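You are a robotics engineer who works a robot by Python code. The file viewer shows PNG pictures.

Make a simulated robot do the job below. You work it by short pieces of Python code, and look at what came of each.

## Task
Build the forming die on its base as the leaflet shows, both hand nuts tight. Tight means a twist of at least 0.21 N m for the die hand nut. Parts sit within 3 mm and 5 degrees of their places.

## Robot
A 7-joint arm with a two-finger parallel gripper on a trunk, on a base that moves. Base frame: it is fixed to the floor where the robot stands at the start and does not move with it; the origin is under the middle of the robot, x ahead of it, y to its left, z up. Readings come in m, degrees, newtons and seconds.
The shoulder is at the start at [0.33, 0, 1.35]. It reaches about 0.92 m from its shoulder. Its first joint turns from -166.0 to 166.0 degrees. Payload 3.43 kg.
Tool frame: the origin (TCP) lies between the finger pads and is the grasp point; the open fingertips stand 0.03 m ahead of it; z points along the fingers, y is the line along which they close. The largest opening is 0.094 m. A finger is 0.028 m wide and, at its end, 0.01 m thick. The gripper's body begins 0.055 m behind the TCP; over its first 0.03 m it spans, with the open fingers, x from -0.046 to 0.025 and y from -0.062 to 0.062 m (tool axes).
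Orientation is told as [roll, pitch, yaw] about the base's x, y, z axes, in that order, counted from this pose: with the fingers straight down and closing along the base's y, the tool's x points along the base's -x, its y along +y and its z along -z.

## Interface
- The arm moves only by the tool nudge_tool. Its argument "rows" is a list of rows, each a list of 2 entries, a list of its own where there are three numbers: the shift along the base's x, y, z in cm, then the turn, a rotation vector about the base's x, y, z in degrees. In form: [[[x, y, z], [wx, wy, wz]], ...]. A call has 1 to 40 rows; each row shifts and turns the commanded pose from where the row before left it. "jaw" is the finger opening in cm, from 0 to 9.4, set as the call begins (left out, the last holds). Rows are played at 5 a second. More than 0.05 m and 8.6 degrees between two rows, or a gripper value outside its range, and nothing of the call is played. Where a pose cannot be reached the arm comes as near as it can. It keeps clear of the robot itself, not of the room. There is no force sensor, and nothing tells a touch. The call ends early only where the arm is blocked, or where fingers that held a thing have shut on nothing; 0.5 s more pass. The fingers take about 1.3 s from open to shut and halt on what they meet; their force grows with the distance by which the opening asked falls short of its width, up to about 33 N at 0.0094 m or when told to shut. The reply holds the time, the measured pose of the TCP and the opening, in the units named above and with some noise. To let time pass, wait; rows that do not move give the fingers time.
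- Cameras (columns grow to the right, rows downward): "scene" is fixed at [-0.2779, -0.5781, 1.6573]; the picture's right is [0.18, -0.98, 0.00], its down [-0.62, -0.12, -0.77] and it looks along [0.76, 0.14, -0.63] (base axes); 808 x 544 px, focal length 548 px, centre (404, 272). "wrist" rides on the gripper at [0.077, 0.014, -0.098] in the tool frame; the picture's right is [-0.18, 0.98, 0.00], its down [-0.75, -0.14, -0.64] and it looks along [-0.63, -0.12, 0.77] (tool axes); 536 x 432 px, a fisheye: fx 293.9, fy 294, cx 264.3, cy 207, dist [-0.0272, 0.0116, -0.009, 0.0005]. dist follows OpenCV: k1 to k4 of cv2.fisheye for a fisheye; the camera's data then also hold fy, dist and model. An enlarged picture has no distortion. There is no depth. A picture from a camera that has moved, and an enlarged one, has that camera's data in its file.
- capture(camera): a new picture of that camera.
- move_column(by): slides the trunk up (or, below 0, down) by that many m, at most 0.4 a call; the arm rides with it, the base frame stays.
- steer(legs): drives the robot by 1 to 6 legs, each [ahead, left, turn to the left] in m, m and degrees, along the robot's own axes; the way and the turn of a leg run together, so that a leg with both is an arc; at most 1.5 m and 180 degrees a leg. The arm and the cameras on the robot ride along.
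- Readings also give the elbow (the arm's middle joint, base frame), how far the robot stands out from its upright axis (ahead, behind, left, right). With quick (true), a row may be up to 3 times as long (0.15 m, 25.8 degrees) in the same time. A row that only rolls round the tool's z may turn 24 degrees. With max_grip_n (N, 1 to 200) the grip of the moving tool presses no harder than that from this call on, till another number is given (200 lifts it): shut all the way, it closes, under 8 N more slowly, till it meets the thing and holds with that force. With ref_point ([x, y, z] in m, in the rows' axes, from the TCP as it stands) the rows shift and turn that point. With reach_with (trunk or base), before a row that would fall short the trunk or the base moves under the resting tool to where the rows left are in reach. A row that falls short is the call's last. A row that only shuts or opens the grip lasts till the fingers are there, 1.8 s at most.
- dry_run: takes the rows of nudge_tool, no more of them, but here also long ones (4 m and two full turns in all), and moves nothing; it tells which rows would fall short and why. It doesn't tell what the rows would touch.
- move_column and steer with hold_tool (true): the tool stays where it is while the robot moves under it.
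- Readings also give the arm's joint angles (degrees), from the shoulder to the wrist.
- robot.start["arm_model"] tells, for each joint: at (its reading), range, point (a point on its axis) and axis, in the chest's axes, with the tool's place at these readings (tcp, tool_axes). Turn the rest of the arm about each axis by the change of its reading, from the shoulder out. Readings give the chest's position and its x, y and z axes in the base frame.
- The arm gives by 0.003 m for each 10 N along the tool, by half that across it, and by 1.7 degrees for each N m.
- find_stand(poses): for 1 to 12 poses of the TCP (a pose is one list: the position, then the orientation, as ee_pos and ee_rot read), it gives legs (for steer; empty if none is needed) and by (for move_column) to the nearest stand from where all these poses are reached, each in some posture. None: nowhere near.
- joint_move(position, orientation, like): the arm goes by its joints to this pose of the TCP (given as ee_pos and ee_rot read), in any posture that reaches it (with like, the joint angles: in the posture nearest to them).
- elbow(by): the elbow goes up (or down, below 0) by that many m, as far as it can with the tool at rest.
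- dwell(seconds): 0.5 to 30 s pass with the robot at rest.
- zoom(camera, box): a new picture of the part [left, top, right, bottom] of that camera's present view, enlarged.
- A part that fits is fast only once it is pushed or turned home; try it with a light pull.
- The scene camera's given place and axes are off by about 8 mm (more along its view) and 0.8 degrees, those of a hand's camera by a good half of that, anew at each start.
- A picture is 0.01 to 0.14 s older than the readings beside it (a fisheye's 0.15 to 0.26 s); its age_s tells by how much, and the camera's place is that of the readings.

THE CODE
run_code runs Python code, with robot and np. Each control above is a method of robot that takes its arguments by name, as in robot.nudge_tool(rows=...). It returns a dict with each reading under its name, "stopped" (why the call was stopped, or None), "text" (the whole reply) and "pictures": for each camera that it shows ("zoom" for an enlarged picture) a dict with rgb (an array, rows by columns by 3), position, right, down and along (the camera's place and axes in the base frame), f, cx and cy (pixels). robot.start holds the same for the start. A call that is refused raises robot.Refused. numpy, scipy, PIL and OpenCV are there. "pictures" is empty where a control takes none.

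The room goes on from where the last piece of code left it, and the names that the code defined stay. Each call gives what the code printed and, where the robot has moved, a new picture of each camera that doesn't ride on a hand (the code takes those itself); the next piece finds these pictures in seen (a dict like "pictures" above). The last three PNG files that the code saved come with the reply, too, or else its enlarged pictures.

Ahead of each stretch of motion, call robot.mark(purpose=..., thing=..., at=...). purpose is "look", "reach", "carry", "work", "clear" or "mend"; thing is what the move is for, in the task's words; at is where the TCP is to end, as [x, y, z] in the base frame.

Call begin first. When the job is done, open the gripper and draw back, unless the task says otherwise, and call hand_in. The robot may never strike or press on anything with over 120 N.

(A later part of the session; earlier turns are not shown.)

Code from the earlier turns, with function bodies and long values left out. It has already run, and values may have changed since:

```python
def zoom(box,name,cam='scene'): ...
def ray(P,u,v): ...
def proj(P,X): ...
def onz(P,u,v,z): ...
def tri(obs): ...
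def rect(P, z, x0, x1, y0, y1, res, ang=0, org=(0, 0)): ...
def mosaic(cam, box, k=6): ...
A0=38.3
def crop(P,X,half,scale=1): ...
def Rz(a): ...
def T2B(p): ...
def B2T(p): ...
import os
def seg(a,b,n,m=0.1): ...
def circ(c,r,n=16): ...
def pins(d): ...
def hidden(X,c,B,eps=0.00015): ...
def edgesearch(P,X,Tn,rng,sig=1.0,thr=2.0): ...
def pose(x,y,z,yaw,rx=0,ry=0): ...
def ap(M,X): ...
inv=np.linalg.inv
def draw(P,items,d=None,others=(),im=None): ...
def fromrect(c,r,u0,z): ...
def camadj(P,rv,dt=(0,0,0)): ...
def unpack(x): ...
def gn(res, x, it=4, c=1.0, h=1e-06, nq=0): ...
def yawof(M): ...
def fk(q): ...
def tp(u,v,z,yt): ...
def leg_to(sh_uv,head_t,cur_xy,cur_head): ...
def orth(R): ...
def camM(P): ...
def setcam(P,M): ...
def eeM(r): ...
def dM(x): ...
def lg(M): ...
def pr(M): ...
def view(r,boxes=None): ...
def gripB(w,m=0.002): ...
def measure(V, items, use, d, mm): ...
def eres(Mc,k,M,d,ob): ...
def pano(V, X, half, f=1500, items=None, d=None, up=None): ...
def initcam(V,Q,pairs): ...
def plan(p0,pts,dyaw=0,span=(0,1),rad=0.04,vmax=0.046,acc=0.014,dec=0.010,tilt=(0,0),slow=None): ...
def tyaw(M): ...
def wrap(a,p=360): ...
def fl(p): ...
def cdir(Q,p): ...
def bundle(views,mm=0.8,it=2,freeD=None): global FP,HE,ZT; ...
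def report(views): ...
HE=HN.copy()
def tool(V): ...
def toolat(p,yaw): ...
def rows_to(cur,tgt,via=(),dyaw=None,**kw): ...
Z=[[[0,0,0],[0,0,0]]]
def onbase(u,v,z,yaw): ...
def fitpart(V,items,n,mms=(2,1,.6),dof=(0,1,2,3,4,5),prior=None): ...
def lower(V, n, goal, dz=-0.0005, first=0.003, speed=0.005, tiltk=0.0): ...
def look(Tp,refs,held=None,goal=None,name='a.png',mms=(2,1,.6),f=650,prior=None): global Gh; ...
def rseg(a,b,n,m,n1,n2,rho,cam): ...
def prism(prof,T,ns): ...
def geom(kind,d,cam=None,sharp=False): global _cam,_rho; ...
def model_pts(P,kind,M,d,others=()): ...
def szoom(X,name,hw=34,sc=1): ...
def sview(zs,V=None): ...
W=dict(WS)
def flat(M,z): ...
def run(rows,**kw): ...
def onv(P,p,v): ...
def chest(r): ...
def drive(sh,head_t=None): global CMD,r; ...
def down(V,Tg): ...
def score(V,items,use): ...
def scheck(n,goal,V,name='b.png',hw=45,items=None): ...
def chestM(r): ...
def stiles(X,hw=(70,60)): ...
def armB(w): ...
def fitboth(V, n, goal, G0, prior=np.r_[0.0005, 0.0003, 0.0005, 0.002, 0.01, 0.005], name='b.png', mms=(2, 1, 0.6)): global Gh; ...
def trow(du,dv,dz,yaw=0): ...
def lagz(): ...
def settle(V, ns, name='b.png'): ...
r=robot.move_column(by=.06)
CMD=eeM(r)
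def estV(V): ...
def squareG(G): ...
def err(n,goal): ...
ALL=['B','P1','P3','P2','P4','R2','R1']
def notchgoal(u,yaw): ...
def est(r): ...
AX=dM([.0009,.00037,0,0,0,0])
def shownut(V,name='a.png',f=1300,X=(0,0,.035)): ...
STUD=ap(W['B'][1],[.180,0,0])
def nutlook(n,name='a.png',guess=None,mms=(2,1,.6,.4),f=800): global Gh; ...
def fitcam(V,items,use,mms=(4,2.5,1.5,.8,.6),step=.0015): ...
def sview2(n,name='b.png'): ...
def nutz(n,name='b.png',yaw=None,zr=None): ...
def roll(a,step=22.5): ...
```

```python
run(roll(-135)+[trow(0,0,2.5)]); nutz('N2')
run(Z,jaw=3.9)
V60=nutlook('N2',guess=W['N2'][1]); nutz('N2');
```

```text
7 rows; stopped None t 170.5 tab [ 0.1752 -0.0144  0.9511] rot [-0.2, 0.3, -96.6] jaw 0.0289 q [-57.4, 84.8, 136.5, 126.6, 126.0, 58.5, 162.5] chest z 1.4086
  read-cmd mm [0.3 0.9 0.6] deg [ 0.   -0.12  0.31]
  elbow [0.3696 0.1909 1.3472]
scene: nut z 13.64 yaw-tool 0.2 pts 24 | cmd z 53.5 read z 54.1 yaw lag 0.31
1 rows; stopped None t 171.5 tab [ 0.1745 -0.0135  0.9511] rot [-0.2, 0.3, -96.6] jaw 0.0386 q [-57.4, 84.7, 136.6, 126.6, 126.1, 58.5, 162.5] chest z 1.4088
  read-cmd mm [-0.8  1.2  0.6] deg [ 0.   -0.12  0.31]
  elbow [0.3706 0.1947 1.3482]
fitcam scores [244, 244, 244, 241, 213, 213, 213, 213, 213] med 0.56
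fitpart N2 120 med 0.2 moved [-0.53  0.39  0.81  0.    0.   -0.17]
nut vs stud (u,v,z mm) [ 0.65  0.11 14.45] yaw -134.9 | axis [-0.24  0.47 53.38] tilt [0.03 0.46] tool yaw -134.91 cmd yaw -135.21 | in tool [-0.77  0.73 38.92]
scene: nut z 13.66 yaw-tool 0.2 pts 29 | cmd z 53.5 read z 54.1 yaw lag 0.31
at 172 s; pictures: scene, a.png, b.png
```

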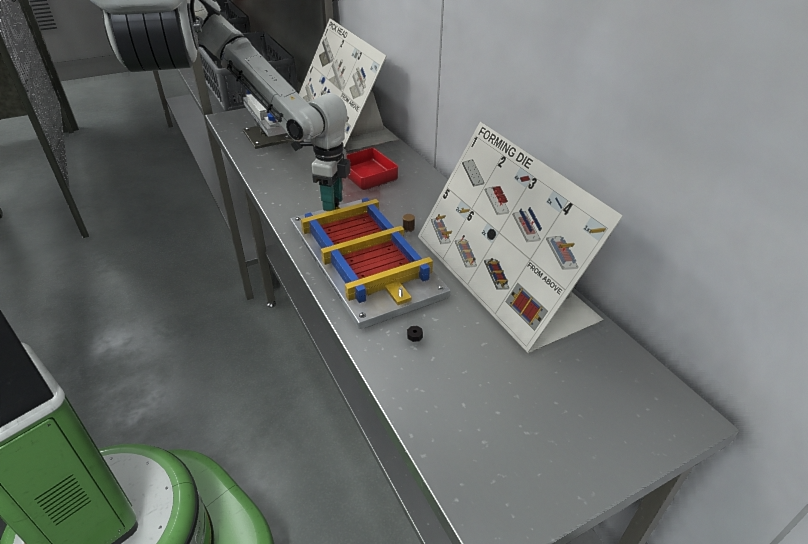

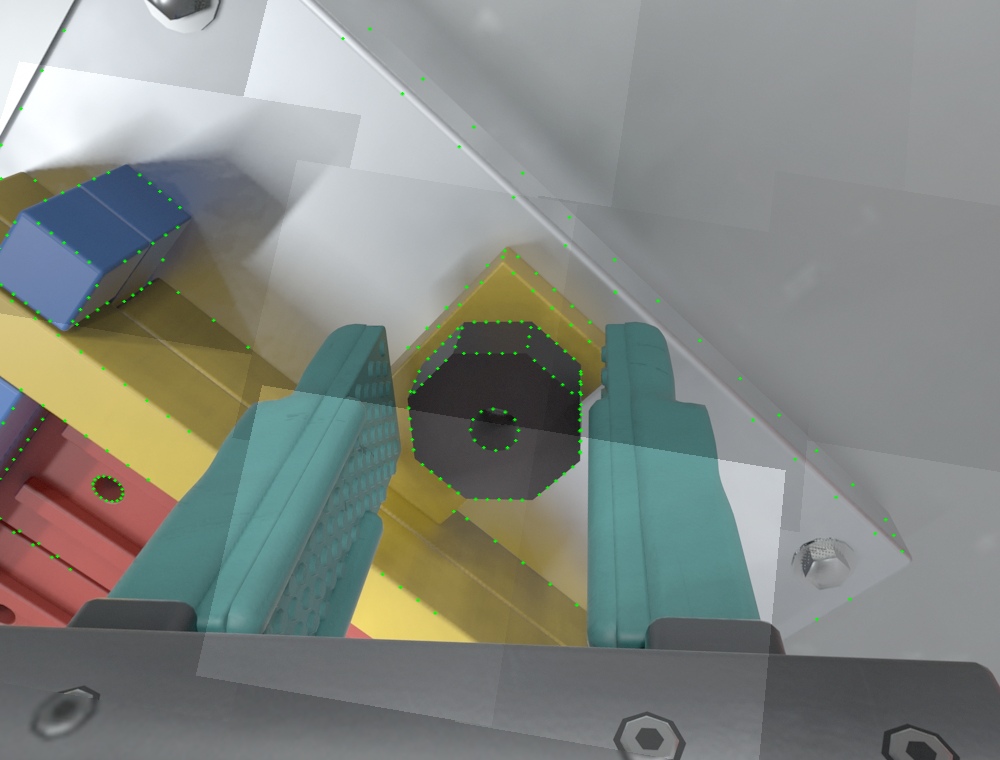

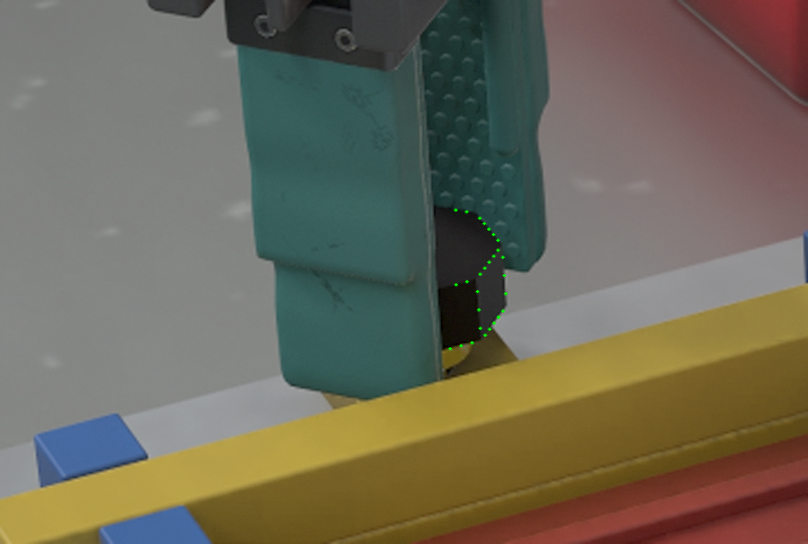

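```python
def stroke(n,back=315,fwd=315,opened=False,grip=14):
    if not opened: run(Z,jaw=3.9)
    run(roll(back)); run(Z,jaw=0,max_grip_n=grip)
    run([trow(0,0,-1.25*fwd/360)]+roll(-fwd)); return nutz(n)
stroke('N2',opened=True)
assert r['grip_width']<.0298
stroke('N2');
```

```text
14 rows; stopped None t 174.9 tab [ 0.1751 -0.0134  0.9509] rot [-0.1, 0.1, -141.8] jaw 0.0386 q [-80.6, 46.3, 116.7, 124.8, 139.4, 97.5, -122.2] chest z 1.4097
  read-cmd mm [-0.4  1.6  0.4] deg [-0.29  0.01  0.11]
  elbow [0.2739 0.3112 1.1413]
1 rows; stopped None t 176.1 tab [ 0.1738 -0.0135  0.9508] rot [-0.1, 0.1, -141.7] jaw 0.0291 q [-80.5, 46.2, 116.6, 124.9, 139.4, 97.6, -122.4] chest z 1.4097
  read-cmd mm [-1.3  0.7  0.3] deg [-0.29  0.01  0.21]
  elbow [0.2777 0.3096 1.1437]
15 rows; stopped None t 179.6 tab [ 0.1752 -0.0152  0.9492] rot [-0.3, 0.2, -96.9] jaw 0.029 q [-55.7, 86.7, 138.3, 126.6, 126.3, 55.8, 160.9] chest z 1.409
  read-cmd mm [ 0.8  0.3 -0.2] deg [-0.09 -0.01  0.01]
  elbow [0.3675 0.1834 1.3575]
scene: nut z 12.54 yaw-tool 0.3 pts 24 | cmd z 52.4 read z 52.2 yaw lag 0.01
1 rows; stopped None t 180.3 tab [ 0.1742 -0.0136  0.9503] rot [-0.2, 0.2, -96.6] jaw 0.0393 q [-55.7, 86.6, 138.4, 126.6, 126.3, 55.8, 160.5] chest z 1.409
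  read-cmd mm [-1.   0.9  0.9] deg [-0.1  -0.11  0.31]
  elbow [0.3683 0.1824 1.3593]
14 rows; stopped None t 183.6 tab [ 0.1748 -0.0136  0.9503] rot [-0.3, 0.2, -141.2] jaw 0.0393 q [-80.2, 47.0, 117.1, 124.8, 139.1, 96.9, -123.4] chest z 1.4104
  read-cmd mm [-0.5  1.2  0.9] deg [-0.07  0.06  0.71]
  elbow [0.2819 0.3099 1.144 ]
1 rows; stopped None t 184.9 tab [ 0.1741 -0.0144  0.9502] rot [-0.1, 0.1, -141.6] jaw 0.0288 q [-80.2, 47.1, 117.1, 124.9, 139.1, 96.8, -123.2] chest z 1.4104
  read-cmd mm [-0.6  0.2  0.8] deg [-0.29  0.01  0.31]
  elbow [0.2819 0.3099 1.144 ]
15 rows; stopped None t 188.4 tab [ 0.1751 -0.0152  0.9491] rot [-0.1, 0.1, -97.0] jaw 0.0288 q [-56.4, 85.8, 137.8, 126.4, 126.5, 56.6, 161.7] chest z 1.4093
  read-cmd mm [0.7 0.2 0.8] deg [-0.21 -0.19 -0.09]
  elbow [0.3677 0.1854 1.3568]
scene: nut z 11.46 yaw-tool 0.4 pts 24 | cmd z 51.3 read z 52.1 yaw lag -0.09
at 188 s; pictures: scene, b.png
```

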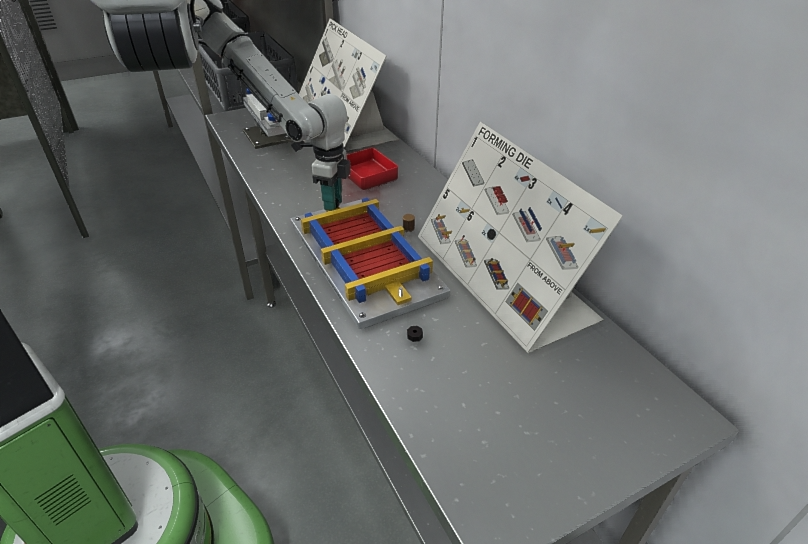

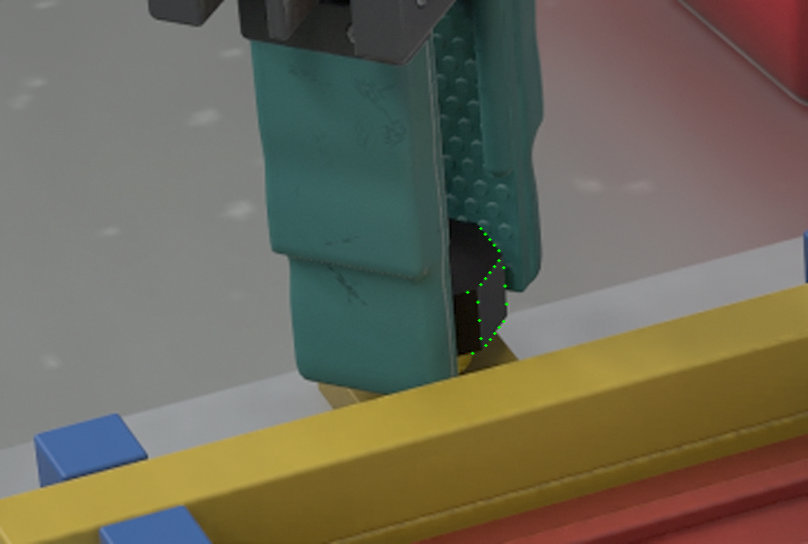

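```python
def ylag(): return wrap(tyaw(eeM(r))-tyaw(CMD))
def slip(n): return wrap(yawof(W[n][1])-tyaw(est(r)),45)
stroke('N2')
assert r['grip_width']<.0296 and abs(slip('N2'))<2
run(Z,jaw=3.9); run(roll(315)); run(Z,jaw=0,max_grip_n=14); nutz('N2')
turned=0
for a in(67.5,45,22.5,22.5,22.5,22.5,22.5,22.5,22.5,22.5):
    run(roll(-a)); turned+=a; nutz('N2')
    if r['grip_width']>.0295 or abs(slip('N2'))>2 or ylag()>.9: break
print(turned)
```

```text
1 rows; stopped None t 189.1 tab [ 0.1769 -0.0134  0.9486] rot [-0.3, 0.1, -96.7] jaw 0.0391 q [-56.6, 85.7, 137.9, 126.4, 126.6, 56.5, 161.5] chest z 1.4093
  read-cmd mm [1.  2.7 0.3] deg [-0.19  0.    0.21]
  elbow [0.3675 0.1886 1.3532]
14 rows; stopped None t 192.4 tab [ 0.1738 -0.0135  0.9467] rot [-0.1, 0.0, -141.5] jaw 0.0391 q [-80.4, 47.3, 117.5, 124.8, 139.0, 96.4, -123.2] chest z 1.4096
  read-cmd mm [-1.3  0.7 -1.6] deg [-0.35  0.09  0.41]
  elbow [0.28   0.3127 1.1443]
1 rows; stopped None t 193.5 tab [ 0.1748 -0.0148  0.9494] rot [-0.1, 0.3, -141.4] jaw 0.0291 q [-80.1, 47.2, 117.3, 124.7, 139.2, 96.5, -123.3] chest z 1.4096
  read-cmd mm [0.3 0.3 1.1] deg [-0.16 -0.15  0.51]
  elbow [0.2808 0.3129 1.1422]
15 rows; stopped None t 196.9 tab [ 0.1763 -0.0144  0.946 ] rot [-0.3, 0.3, -96.7] jaw 0.029 q [-55.5, 86.3, 138.5, 126.0, 126.1, 55.6, 160.8] chest z 1.4096
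  read-cmd mm [ 1.2  1.6 -1.2] deg [ 0.01 -0.02  0.21]
  elbow [0.3668 0.18   1.3609]
scene: nut z 10.38 yaw-tool 0.3 pts 24 | cmd z 50.2 read z 49.0 yaw lag 0.21
1 rows; stopped None t 197.7 tab [ 0.1746 -0.0144  0.9473] rot [-0.3, 0.3, -96.7] jaw 0.0391 q [-55.5, 86.4, 138.5, 126.0, 126.0, 55.6, 160.9] chest z 1.4097
  read-cmd mm [-0.2  0.5  0.1] deg [ 0.01 -0.02  0.21]
  elbow [0.3668 0.18   1.3609]
14 rows; stopped None t 201.1 tab [ 0.1742 -0.0151  0.947 ] rot [-0.1, 0.1, -141.7] jaw 0.0391 q [-79.9, 47.9, 117.7, 124.8, 138.8, 95.8, -123.7] chest z 1.4096
  read-cmd mm [ 0.  -0.3 -0.2] deg [-0.29  0.01  0.21]
  elbow [0.2846 0.3129 1.1493]
1 rows; stopped None t 202.2 tab [ 0.1748 -0.0133  0.9473] rot [0.0, 0.2, -141.6] jaw 0.0294 q [-79.9, 47.9, 117.6, 124.8, 138.9, 95.9, -123.8] chest z 1.4096
  read-cmd mm [-0.7  1.5  0.1] deg [-0.3  -0.13  0.31]
  elbow [0.2846 0.3129 1.1493]
scene: nut z 10.39 yaw-tool 0.1 pts 53 | cmd z 50.2 read z 50.3 yaw lag 0.31
3 rows; stopped None t 203.2 tab [ 0.1745 -0.0136  0.947 ] rot [-0.1, 0.5, 150.8] jaw 0.0293 q [-71.1, 64.9, 124.9, 125.9, 131.6, 80.1, -69.6] chest z 1.4095
  read-cmd mm [-0.7  1.1 -0.2] deg [-0.29 -0.08  0.21]
  elbow [0.3449 0.273  1.2345]
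scene: nut z 10.14 yaw-tool 0.2 pts 28 | cmd z 50.2 read z 50.0 yaw lag 0.21
2 rows; stopped None t 204.0 tab [ 0.1746 -0.0132  0.9471] rot [-0.3, 0.3, 105.8] jaw 0.0293 q [-64.7, 75.1, 130.5, 126.2, 128.7, 69.1, -32.6] chest z 1.4095
  read-cmd mm [-0.9  1.5 -0.1] deg [-0.02  0.01  0.21]
  elbow [0.3608 0.2357 1.2889]
scene: nut z 15.63 yaw-tool 0.0 pts 0 | cmd z 50.2 read z 50.1 yaw lag 0.21
1 rows; stopped None t 204.7 tab [ 0.1746 -0.013   0.947 ] rot [-0.2, 0.3, 83.1] jaw 0.0293 q [-61.4, 79.7, 133.6, 126.3, 127.8, 63.6, -13.7] chest z 1.4095
  read-cmd mm [-1.   1.6 -0.2] deg [-0.    0.12  0.01]
  elbow [0.3688 0.2162 1.3173]
scene: nut z 9.88 yaw-tool 0.5 pts 22 | cmd z 50.2 read z 50.0 yaw lag 0.01
1 rows; stopped None t 205.5 tab [ 0.1746 -0.0129  0.9469] rot [-0.2, 0.3, 60.8] jaw 0.0293 q [-59.0, 82.8, 135.9, 126.3, 127.3, 59.7, 6.3] chest z 1.4097
  read-cmd mm [-1.1  1.7 -0.3] deg [0.04 0.11 0.21]
  elbow [0.368  0.2017 1.3357]
scene: nut z 9.82 yaw-tool 0.3 pts 34 | cmd z 50.2 read z 49.9 yaw lag 0.21
1 rows; stopped None t 206.0 tab [ 0.1746 -0.0127  0.9468] rot [-0.2, 0.3, 38.5] jaw 0.0293 q [-59.8, 81.8, 135.1, 126.2, 127.2, 60.9, 29.6] chest z 1.4098
  read-cmd mm [-1.2  1.8 -0.4] deg [0.08 0.08 0.41]
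  elbow [0.3673 0.2102 1.3312]
scene: nut z 9.79 yaw-tool 0.6 pts 50 | cmd z 50.2 read z 49.8 yaw lag 0.41
1 rows; stopped None t 206.7 tab [ 0.1752 -0.0136  0.9475] rot [-0.2, 0.4, 16.5] jaw 0.0295 q [-58.5, 83.4, 136.1, 126.1, 126.6, 58.9, 50.4] chest z 1.4093
  read-cmd mm [-0.2  1.5  0.3] deg [0.08 0.14 0.91]
  elbow [0.3668 0.1986 1.341 ]
scene: nut z 9.74 yaw-tool 2.9 pts 65 | cmd z 50.2 read z 50.5 yaw lag 0.91
202.5
at 207 s; pictures: scene, b.png
```

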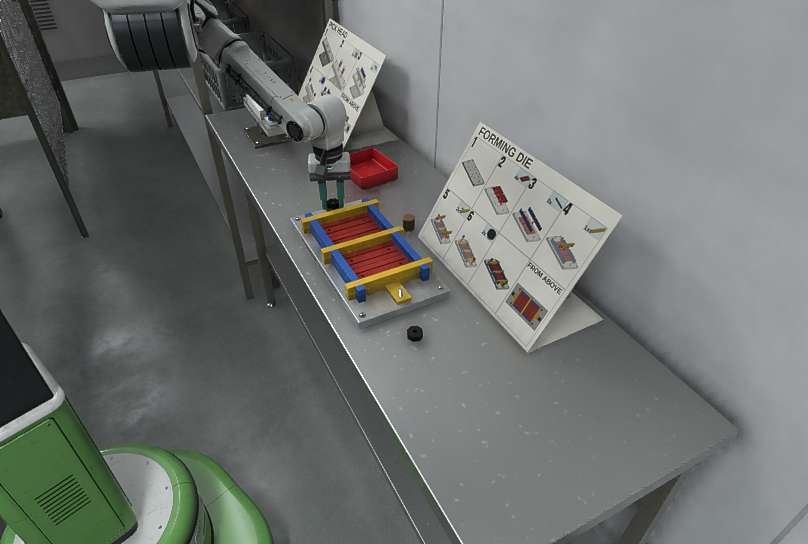

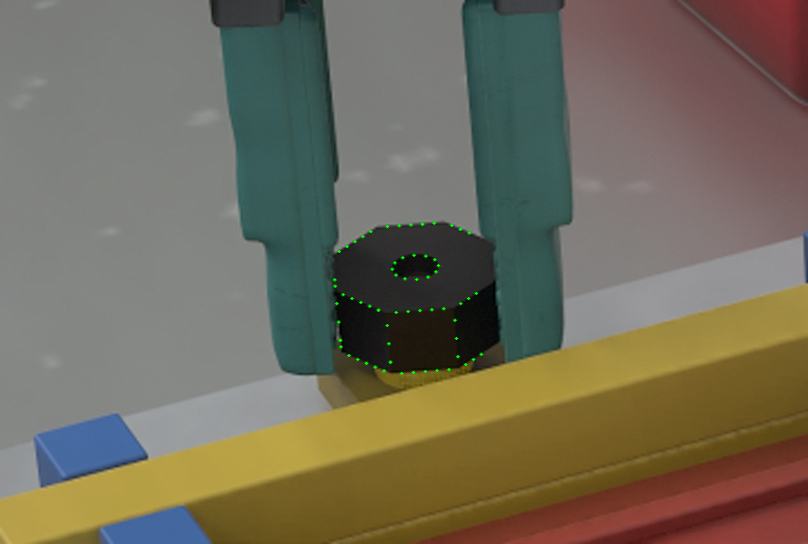

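```python
y0=yawof(W['N2'][1])
run([trow(0,0,0,-5)]*2+Z*2); nutz('N2',yaw=tyaw(est(r))+6); print('nut turned',wrap(yawof(W['N2'][1])-y0,45))
V61=nutlook('N2',guess=W['N2'][1],f=1100)
```

```text
4 rows; stopped None t 207.7 tab [ 0.1754 -0.0139  0.9478] rot [-0.1, 0.1, 6.3] jaw 0.0305 q [-58.8, 82.9, 135.7, 126.1, 126.7, 59.8, 60.9] chest z 1.4096
  read-cmd mm [0.2 1.4 0.6] deg [ 0.24 -0.16  0.71]
  elbow [0.3654 0.2008 1.3358]
scene: nut z 9.74 yaw-tool 12.2 pts 62 | cmd z 50.2 read z 50.8 yaw lag 0.71
nut turned -0.9563477454302642
fitcam scores [349, 349, 349, 349, 349, 349, 349, 349, 349] med 0.47
fitpart N2 77 med 0.14 moved [-0.18  0.22  0.48  0.    0.   -0.11]
nut vs stud (u,v,z mm) [-0.09  0.27 10.22] yaw -19.9 | axis [ 0.62 -0.24 49.8 ] tilt [-0.1  -0.11] tool yaw -31.93 cmd yaw -32.71 | in tool [-0.04 -0.22 39.58]
at 208 s; pictures: scene, b.png, a.png
```

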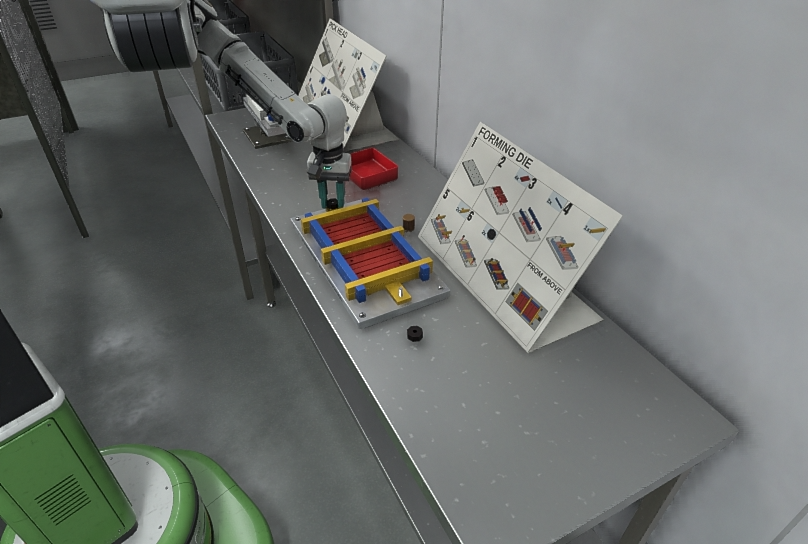

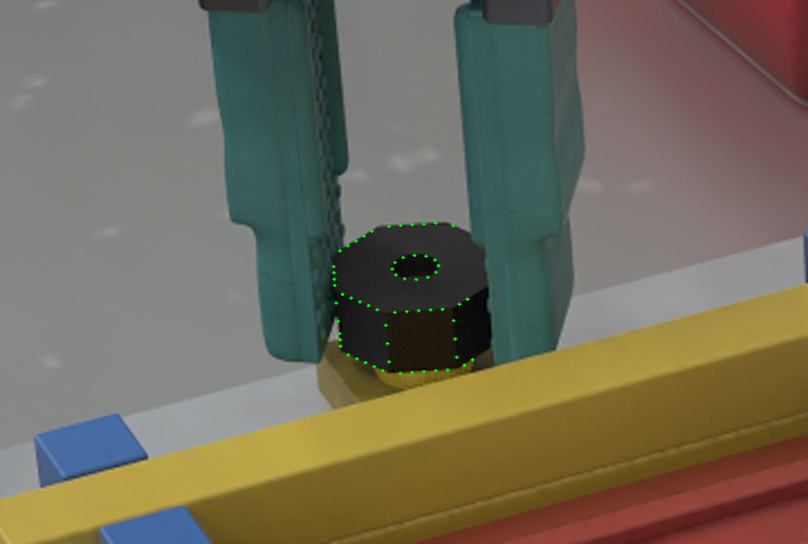

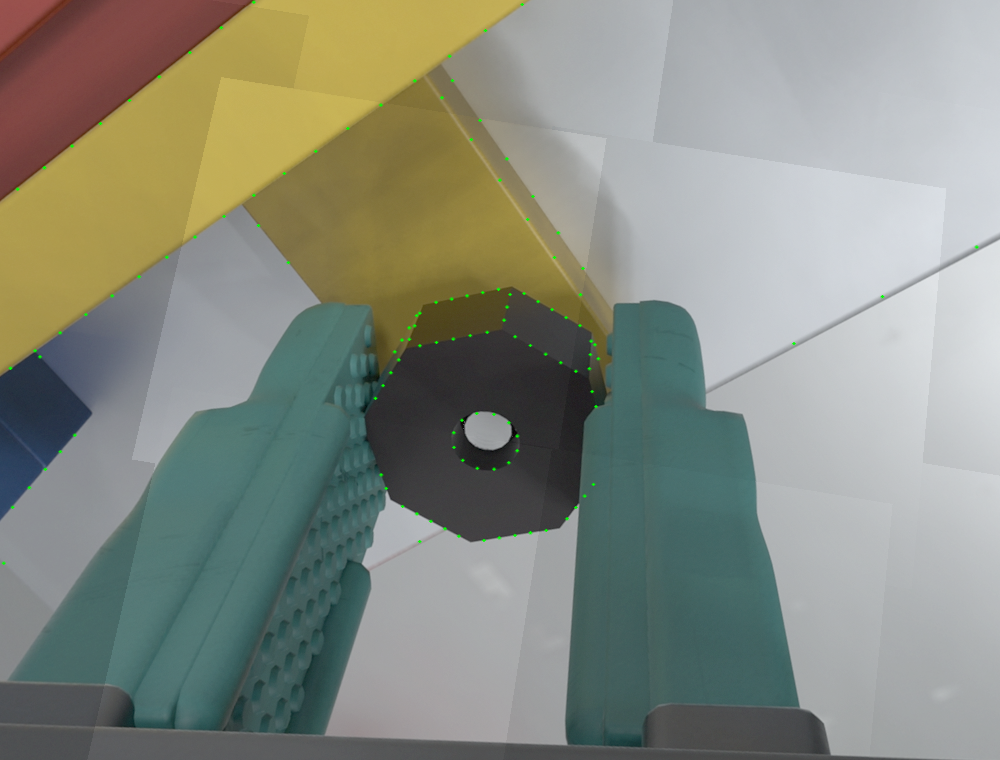

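```python
y0=yawof(W['N2'][1])
run(Z*2+[trow(0,0,0,-4)]*2+Z*2,jaw=0,max_grip_n=24); nutz('N2',yaw=y0-2); print('nut turned',wrap(yawof(W['N2'][1])-y0,45))
V62=nutlook('N2',guess=W['N2'][1],f=1100)
```

```text
6 rows; stopped None t 209.0 tab [ 0.1748 -0.0136  0.948 ] rot [-0.1, 0.1, -1.9] jaw 0.0306 q [-59.2, 82.4, 135.4, 126.1, 126.8, 60.4, 69.6] chest z 1.4103
  read-cmd mm [-0.5  1.3  0.8] deg [ 0.21 -0.19  0.51]
  elbow [0.3712 0.2036 1.3345]
scene: nut z 9.75 yaw-tool 20.2 pts 58 | cmd z 50.2 read z 51.0 yaw lag 0.51
nut turned -0.10463581938835631
fitcam scores [376, 376, 376, 376, 376, 376, 376, 376, 376] med 0.51
fitpart N2 78 med 0.15 moved [-0.15  0.23  0.43  0.    0.   -0.19]
nut vs stud (u,v,z mm) [-0.06  0.27 10.18] yaw -20.2 | axis [ 0.07  0.05 49.91] tilt [-0.14 -0.05] tool yaw -39.81 cmd yaw -40.71 | in tool [-0.71 -0.19 39.73]
at 209 s; pictures: scene, b.png, a.png
```

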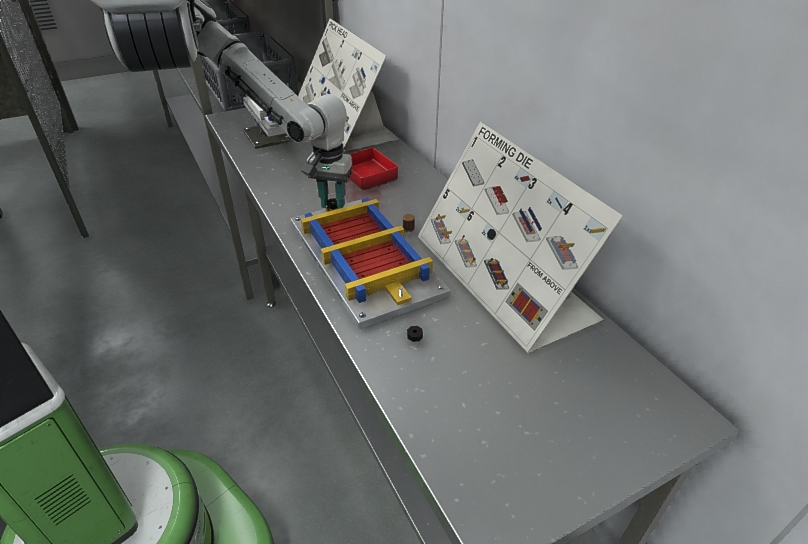

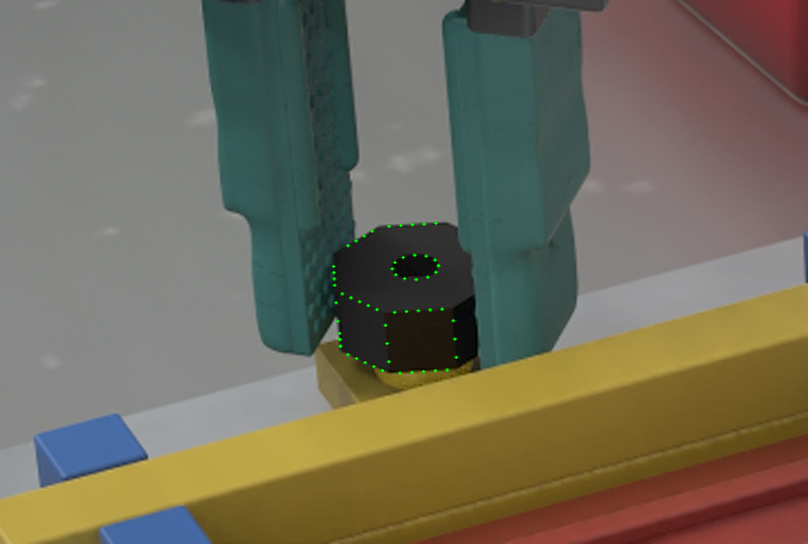

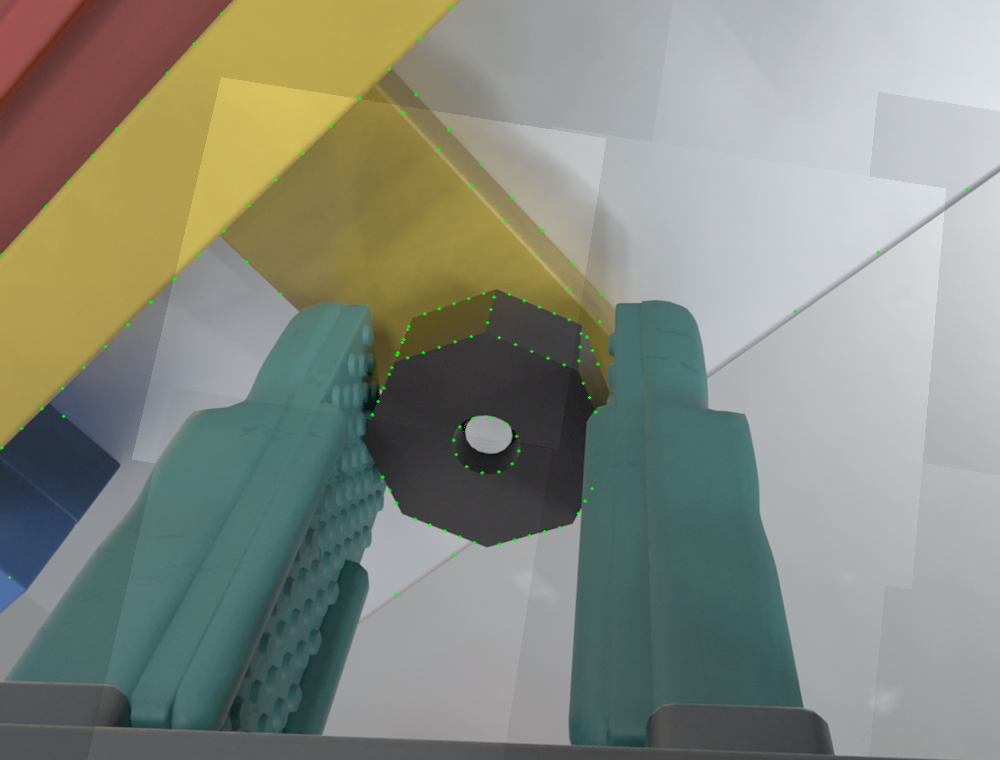

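```python
y0=yawof(W['N2'][1])
run(Z*3+[trow(0,0,0,20)],jaw=3.7); print('free lag',ylag())
run(Z,jaw=0,max_grip_n=200); nutz('N2',yaw=y0); l0=ylag()
run([trow(0,0,0,-4)]*2+Z*2); nutz('N2',yaw=y0-2); print('nut turned',wrap(yawof(W['N2'][1])-y0,45),'extra lag',ylag()-l0)
V63=nutlook('N2',guess=W['N2'][1],f=1100)
```

```text
4 rows; stopped None t 210.9 tab [ 0.1749 -0.0141  0.9473] rot [-0.1, 0.3, 18.1] jaw 0.0369 q [-62.2, 78.7, 132.8, 126.1, 127.3, 64.8, 52.8] chest z 1.4103
  read-cmd mm [-0.1  1.   0.1] deg [0.2  0.08 0.51]
  elbow [0.3679 0.2238 1.3144]
free lag 0.5071377112105893
1 rows; stopped None t 211.9 tab [ 0.1752 -0.0144  0.947 ] rot [-0.1, 0.2, 17.7] jaw 0.0287 q [-62.1, 78.8, 132.7, 126.1, 127.2, 64.7, 53.1] chest z 1.4103
  read-cmd mm [ 0.3  0.9 -0.2] deg [ 0.23 -0.02  0.11]
  elbow [0.3651 0.2183 1.3137]
scene: nut z 9.74 yaw-tool 0.6 pts 61 | cmd z 50.2 read z 50.0 yaw lag 0.11
4 rows; stopped None t 212.8 tab [ 0.1751 -0.0145  0.947 ] rot [-0.2, 0.2, 10.6] jaw 0.0287 q [-60.9, 80.3, 133.8, 126.1, 127.1, 63.0, 58.9] chest z 1.4103
  read-cmd mm [ 0.3  0.8 -0.2] deg [ 0.13 -0.06  1.01]
  elbow [0.3698 0.213  1.3215]
scene: nut z 9.76 yaw-tool 0.9 pts 56 | cmd z 50.2 read z 50.0 yaw lag 1.01
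nut turned -6.567789483254513 extra lag 0.9000000000000057
fitcam scores [350, 350, 350, 350, 350, 350, 350, 350, 350] med 0.58
fitpart N2 73 med 0.2 moved [-0.17  0.14  0.38  0.    0.    0.07]
nut vs stud (u,v,z mm) [-0.09  0.2  10.14] yaw -26.7 | axis [ 0.53 -0.15 50.02] tilt [-0.16 -0.2 ] tool yaw -27.25 cmd yaw -28.71 | in tool [-0.22 -0.17 39.88]
at 213 s; pictures: scene, b.png, a.png
```

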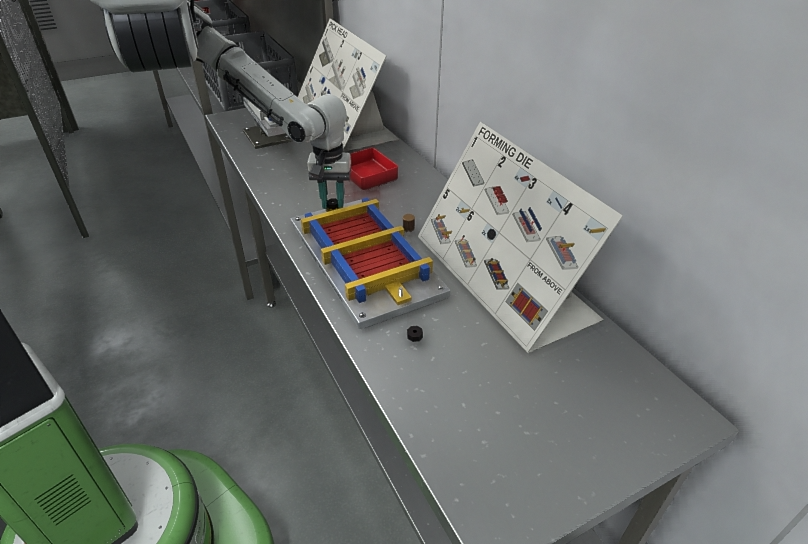

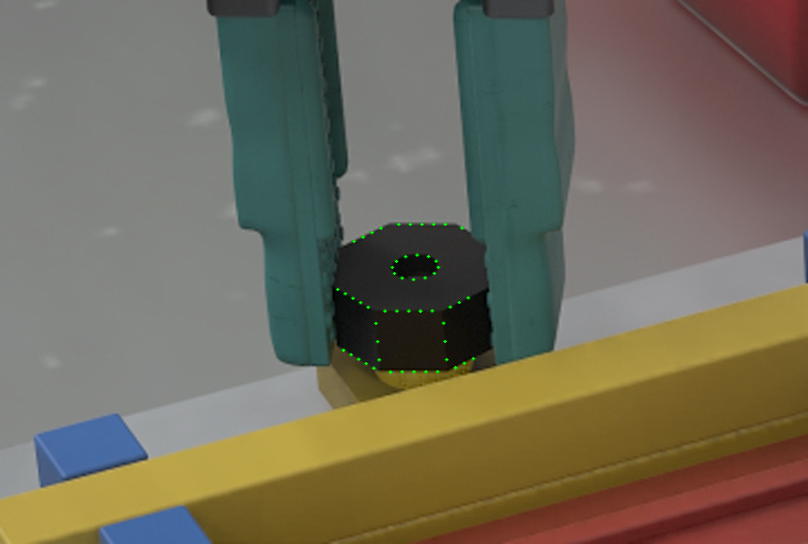

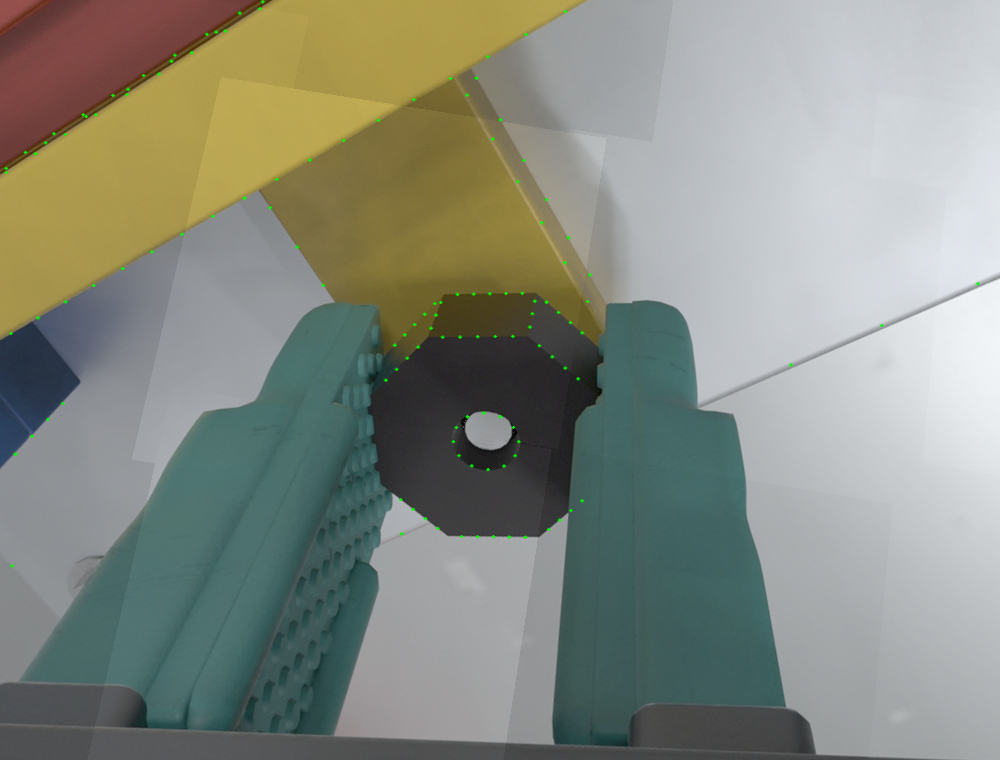

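```python
y0=yawof(W['N2'][1])
run([trow(0,0,0,-5)]+Z*3); nutz('N2',yaw=y0-3); print('nut turned',wrap(yawof(W['N2'][1])-y0,45),'lag',ylag())
V64=nutlook('N2',guess=W['N2'][1],f=1100); os.remove('a.png')
```

```text
4 rows; stopped None t 213.7 tab [ 0.1749 -0.0144  0.947 ] rot [-0.2, 0.0, 5.9] jaw 0.0289 q [-60.1, 81.3, 134.6, 126.2, 127.1, 61.8, 62.7] chest z 1.4103
  read-cmd mm [ 0.1  0.7 -0.2] deg [ 0.14 -0.27  1.31]
  elbow [0.3686 0.2075 1.3275]
scene: nut z 9.73 yaw-tool 1.3 pts 54 | cmd z 50.2 read z 50.0 yaw lag 1.31
nut turned -4.366968020040275 lag 1.3071377112106006
fitcam scores [344, 344, 344, 344, 344, 344, 344, 343, 343] med 0.5
fitpart N2 75 med 0.16 moved [-0.22  0.18  0.45  0.    0.   -0.03]
nut vs stud (u,v,z mm) [-0.1   0.27 10.18] yaw -31.1 | axis [ 0.32 -0.04 50.03] tilt [-0.07 -0.2 ] tool yaw -32.38 cmd yaw -33.71 | in tool [-0.34 -0.19 39.85]
at 214 s; pictures: scene, b.png
```

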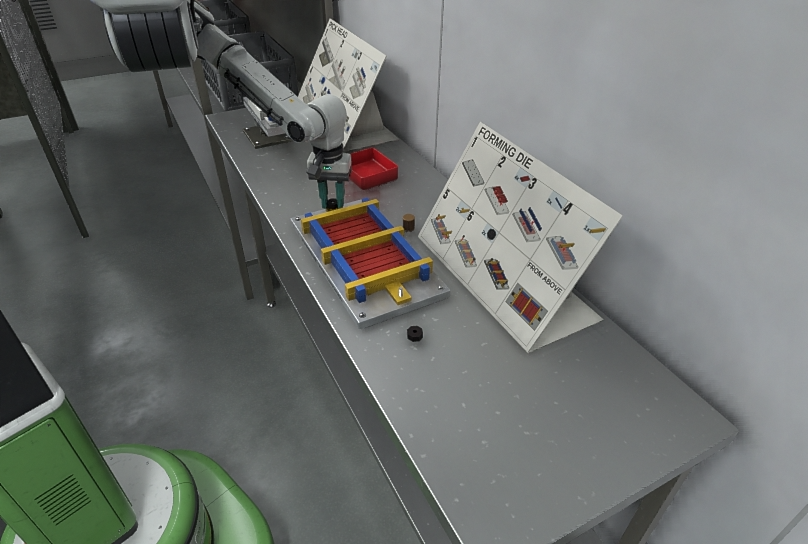

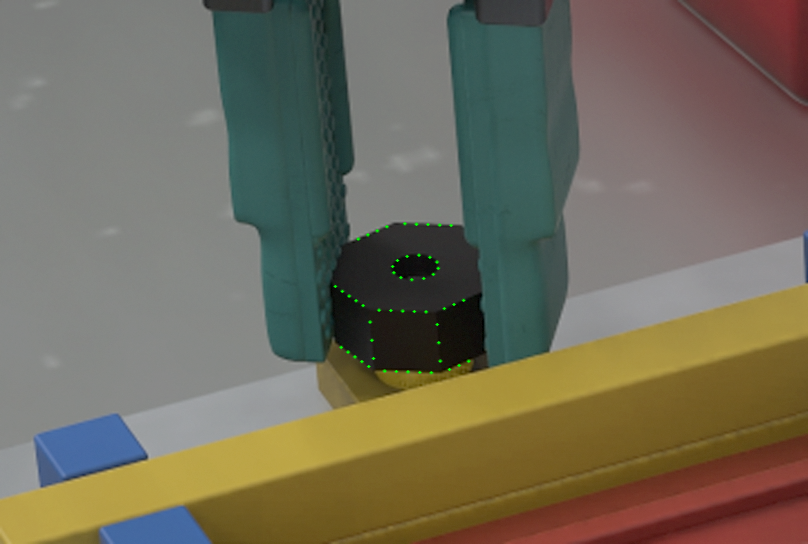

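```python
robot.mark(purpose='clear',thing='first hand nut',at=fl(tool(V64)[:3,3]+[0,0,.04]))
y0=yawof(W['N2'][1])
run(Z,jaw=4.0); nutz('N2',yaw=y0); print('nut yaw after release',yawof(W['N2'][1])-A0); YN2=yawof(W['N2'][1])
cur=toolat(tool(V64)[:3,3],tyaw(CMD)+.2)
Tg=toolat(W['N1'][1][:3,3]+[0,0,.0396],yawof(W['N1'][1])+135)@AX; Th=Tg.copy(); Th[2,3]+=.028
rows=rows_to(cur,Th,via=[np.r_[cur[:2,3],1.0],np.r_[Th[:2,3],.997]],dyaw=147,rad=.03,span=(.1,.88))+Z*3
robot.mark(purpose='reach',thing='second hand nut',at=fl(Tg[:3,3]))
run(rows)
V65=view(r); V65['M']=estV(V65)@HE; fitcam(V65,W,ALL); print(pr(inv(estV(V65))@tool(V65)))
fitpart(V65,W,'N1',mms=(3,2,1,.6),dof=[0,1,5]); print(pr(inv(tool(V65))@W['N1'][1])); shownut(V65,f=700);
```

```text
1 rows; stopped None t 214.7 tab [ 0.1731 -0.0141  0.9461] rot [-0.2, 0.0, 4.6] jaw 0.0396 q [-59.9, 81.3, 134.9, 126.1, 127.3, 61.6, 63.6] chest z 1.4103
  read-cmd mm [-1.5 -0.2 -1.1] deg [ 0.14 -0.27  0.01]
  elbow [0.3677 0.204  1.3281]
scene: nut z 9.73 yaw-tool 2.5 pts 77 | cmd z 50.2 read z 49.1 yaw lag 0.01
nut yaw after release -31.238410238830326
28 rows; stopped None t 220.4 tab [-0.2824  0.0055  0.9451] rot [-0.2, 0.2, 152.5] jaw 0.0396 q [3.3, 49.3, 106.9, 112.9, 133.5, 93.1, -126.0] chest z 1.4104
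  read-cmd mm [-2.7  1.6  0.7] deg [-0.06  0.13  0.21]
  elbow [0.0621 0.0243 1.1587]
fitcam scores [286, 286, 286, 286, 286, 286, 286, 286, 286] med 0.56
[ 0.06 -1.16  0.43  0.07 -0.13 -0.01]
fitpart N1 103 med 0.11 moved [ 0.36 -0.21  0.    0.    0.    0.  ]
[ -0.69  -0.7   67.47 166.1  -68.78   0.26]
at 220 s; pictures: scene, b.png, a.png
```

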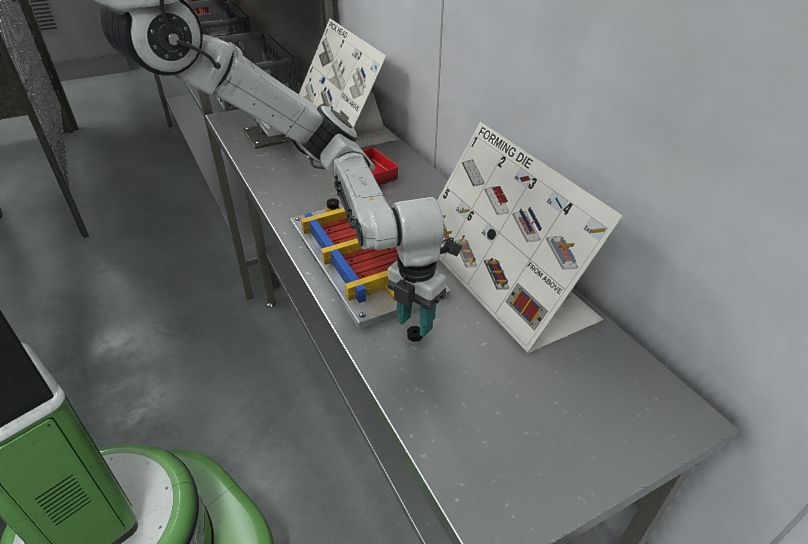

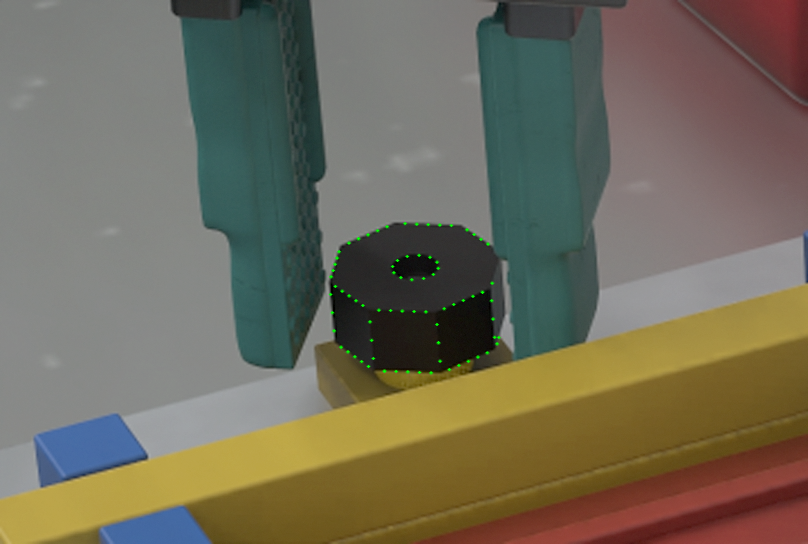

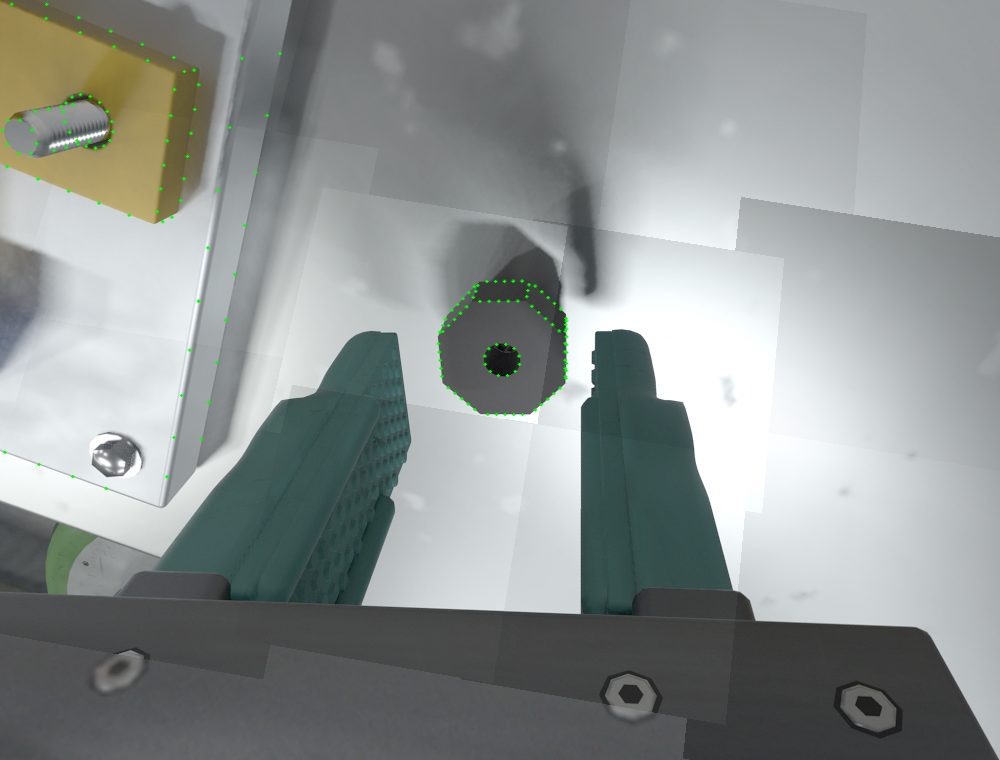

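```python
Tg=toolat(W['N1'][1][:3,3]+[0,0,.0396],yawof(W['N1'][1])+135)@AX
run(down(V65,Tg)); run(Z,jaw=0); assert .028<r['grip_width']<.030
V66=view(r); V66['M']=estV(V66)@HE; fitcam(V66,W,ALL)
fitpart(V66,W,'N1',mms=(2,1,.6,.4),dof=[0,1,2,5]); Gh=inv(tool(V66))@W['N1'][1]; print(pr(Gh))
cur=tool(V66); STUD1=STUD.copy(); STUD=ap(W['B'][1],[-.180,0,0])
Th=toolat(STUD+[0,0,.034+Gh[2,3]],138+A0)@AX
rows=rows_to(cur,Th,via=[np.r_[cur[:2,3],.99],np.r_[Th[:2,3],.992]],rad=[.03,.016],dec=.008,span=(.15,.9))+Z*4
print(robot.dry_run(rows=rows+[trow(0,0,-22)]+roll(-315))['text'])
robot.mark(purpose='carry',thing='second hand nut',at=fl(STUD+[0,0,.015+Gh[2,3]]))
run(rows)
V67=nutlook('N1'); sview2('N1');
```

```text
4 rows; stopped None t 221.7 tab [-0.2807  0.0034  0.9173] rot [-0.2, 0.2, 152.5] jaw 0.0396 q [3.0, 47.9, 109.1, 109.1, 135.6, 89.6, -124.6] chest z 1.4104
  read-cmd mm [-0.7  0.5  0.7] deg [ 0.15 -0.05  0.22]
  elbow [0.0591 0.0329 1.1509]
1 rows; stopped None t 222.4 tab [-0.2813  0.0028  0.9168] rot [-0.2, 0.2, 152.5] jaw 0.0285 q [3.0, 47.9, 109.2, 109.0, 135.6, 89.6, -124.5] chest z 1.4104
  read-cmd mm [-0.8 -0.4  0.2] deg [ 0.15 -0.05  0.22]
  elbow [0.0591 0.0329 1.1509]
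fitcam scores [153, 153, 153, 153, 153, 153, 153, 153, 152] med 0.68
fitpart N1 63 med 0.42 moved [0.12 0.07 0.39 0.   0.   0.11]
[ -2.3   -0.12  38.43 166.04 -69.03   0.36]
every row is in reach
13 rows; stopped None t 225.1 tab [-0.1851 -0.0148  0.9707] rot [0.0, 0.2, 176.4] jaw 0.0285 q [-15.9, 51.2, 112.3, 124.4, 133.7, 96.5, -142.6] chest z 1.4105
  read-cmd mm [-0.5  0.8  0.2] deg [-0.04  0.02  0.28]
  elbow [0.1512 0.0498 1.1665]
fitcam scores [365, 365, 365, 365, 365, 365, 365, 364, 364] med 0.56
fitpart N1 76 med 0.35 moved [-0.1   0.16 -0.24  0.   -0.   -0.02]
nut vs stud (u,v,z mm) [-0.21  1.26 34.59] yaw 3.3 | axis [ 0.96  0.41 73.27] tilt [ 0.23 -0.07] tool yaw 138.12 cmd yaw 137.82 | in tool [-2.48 -0.16 38.67]
at 225 s; pictures: scene, a.png, b.png
```

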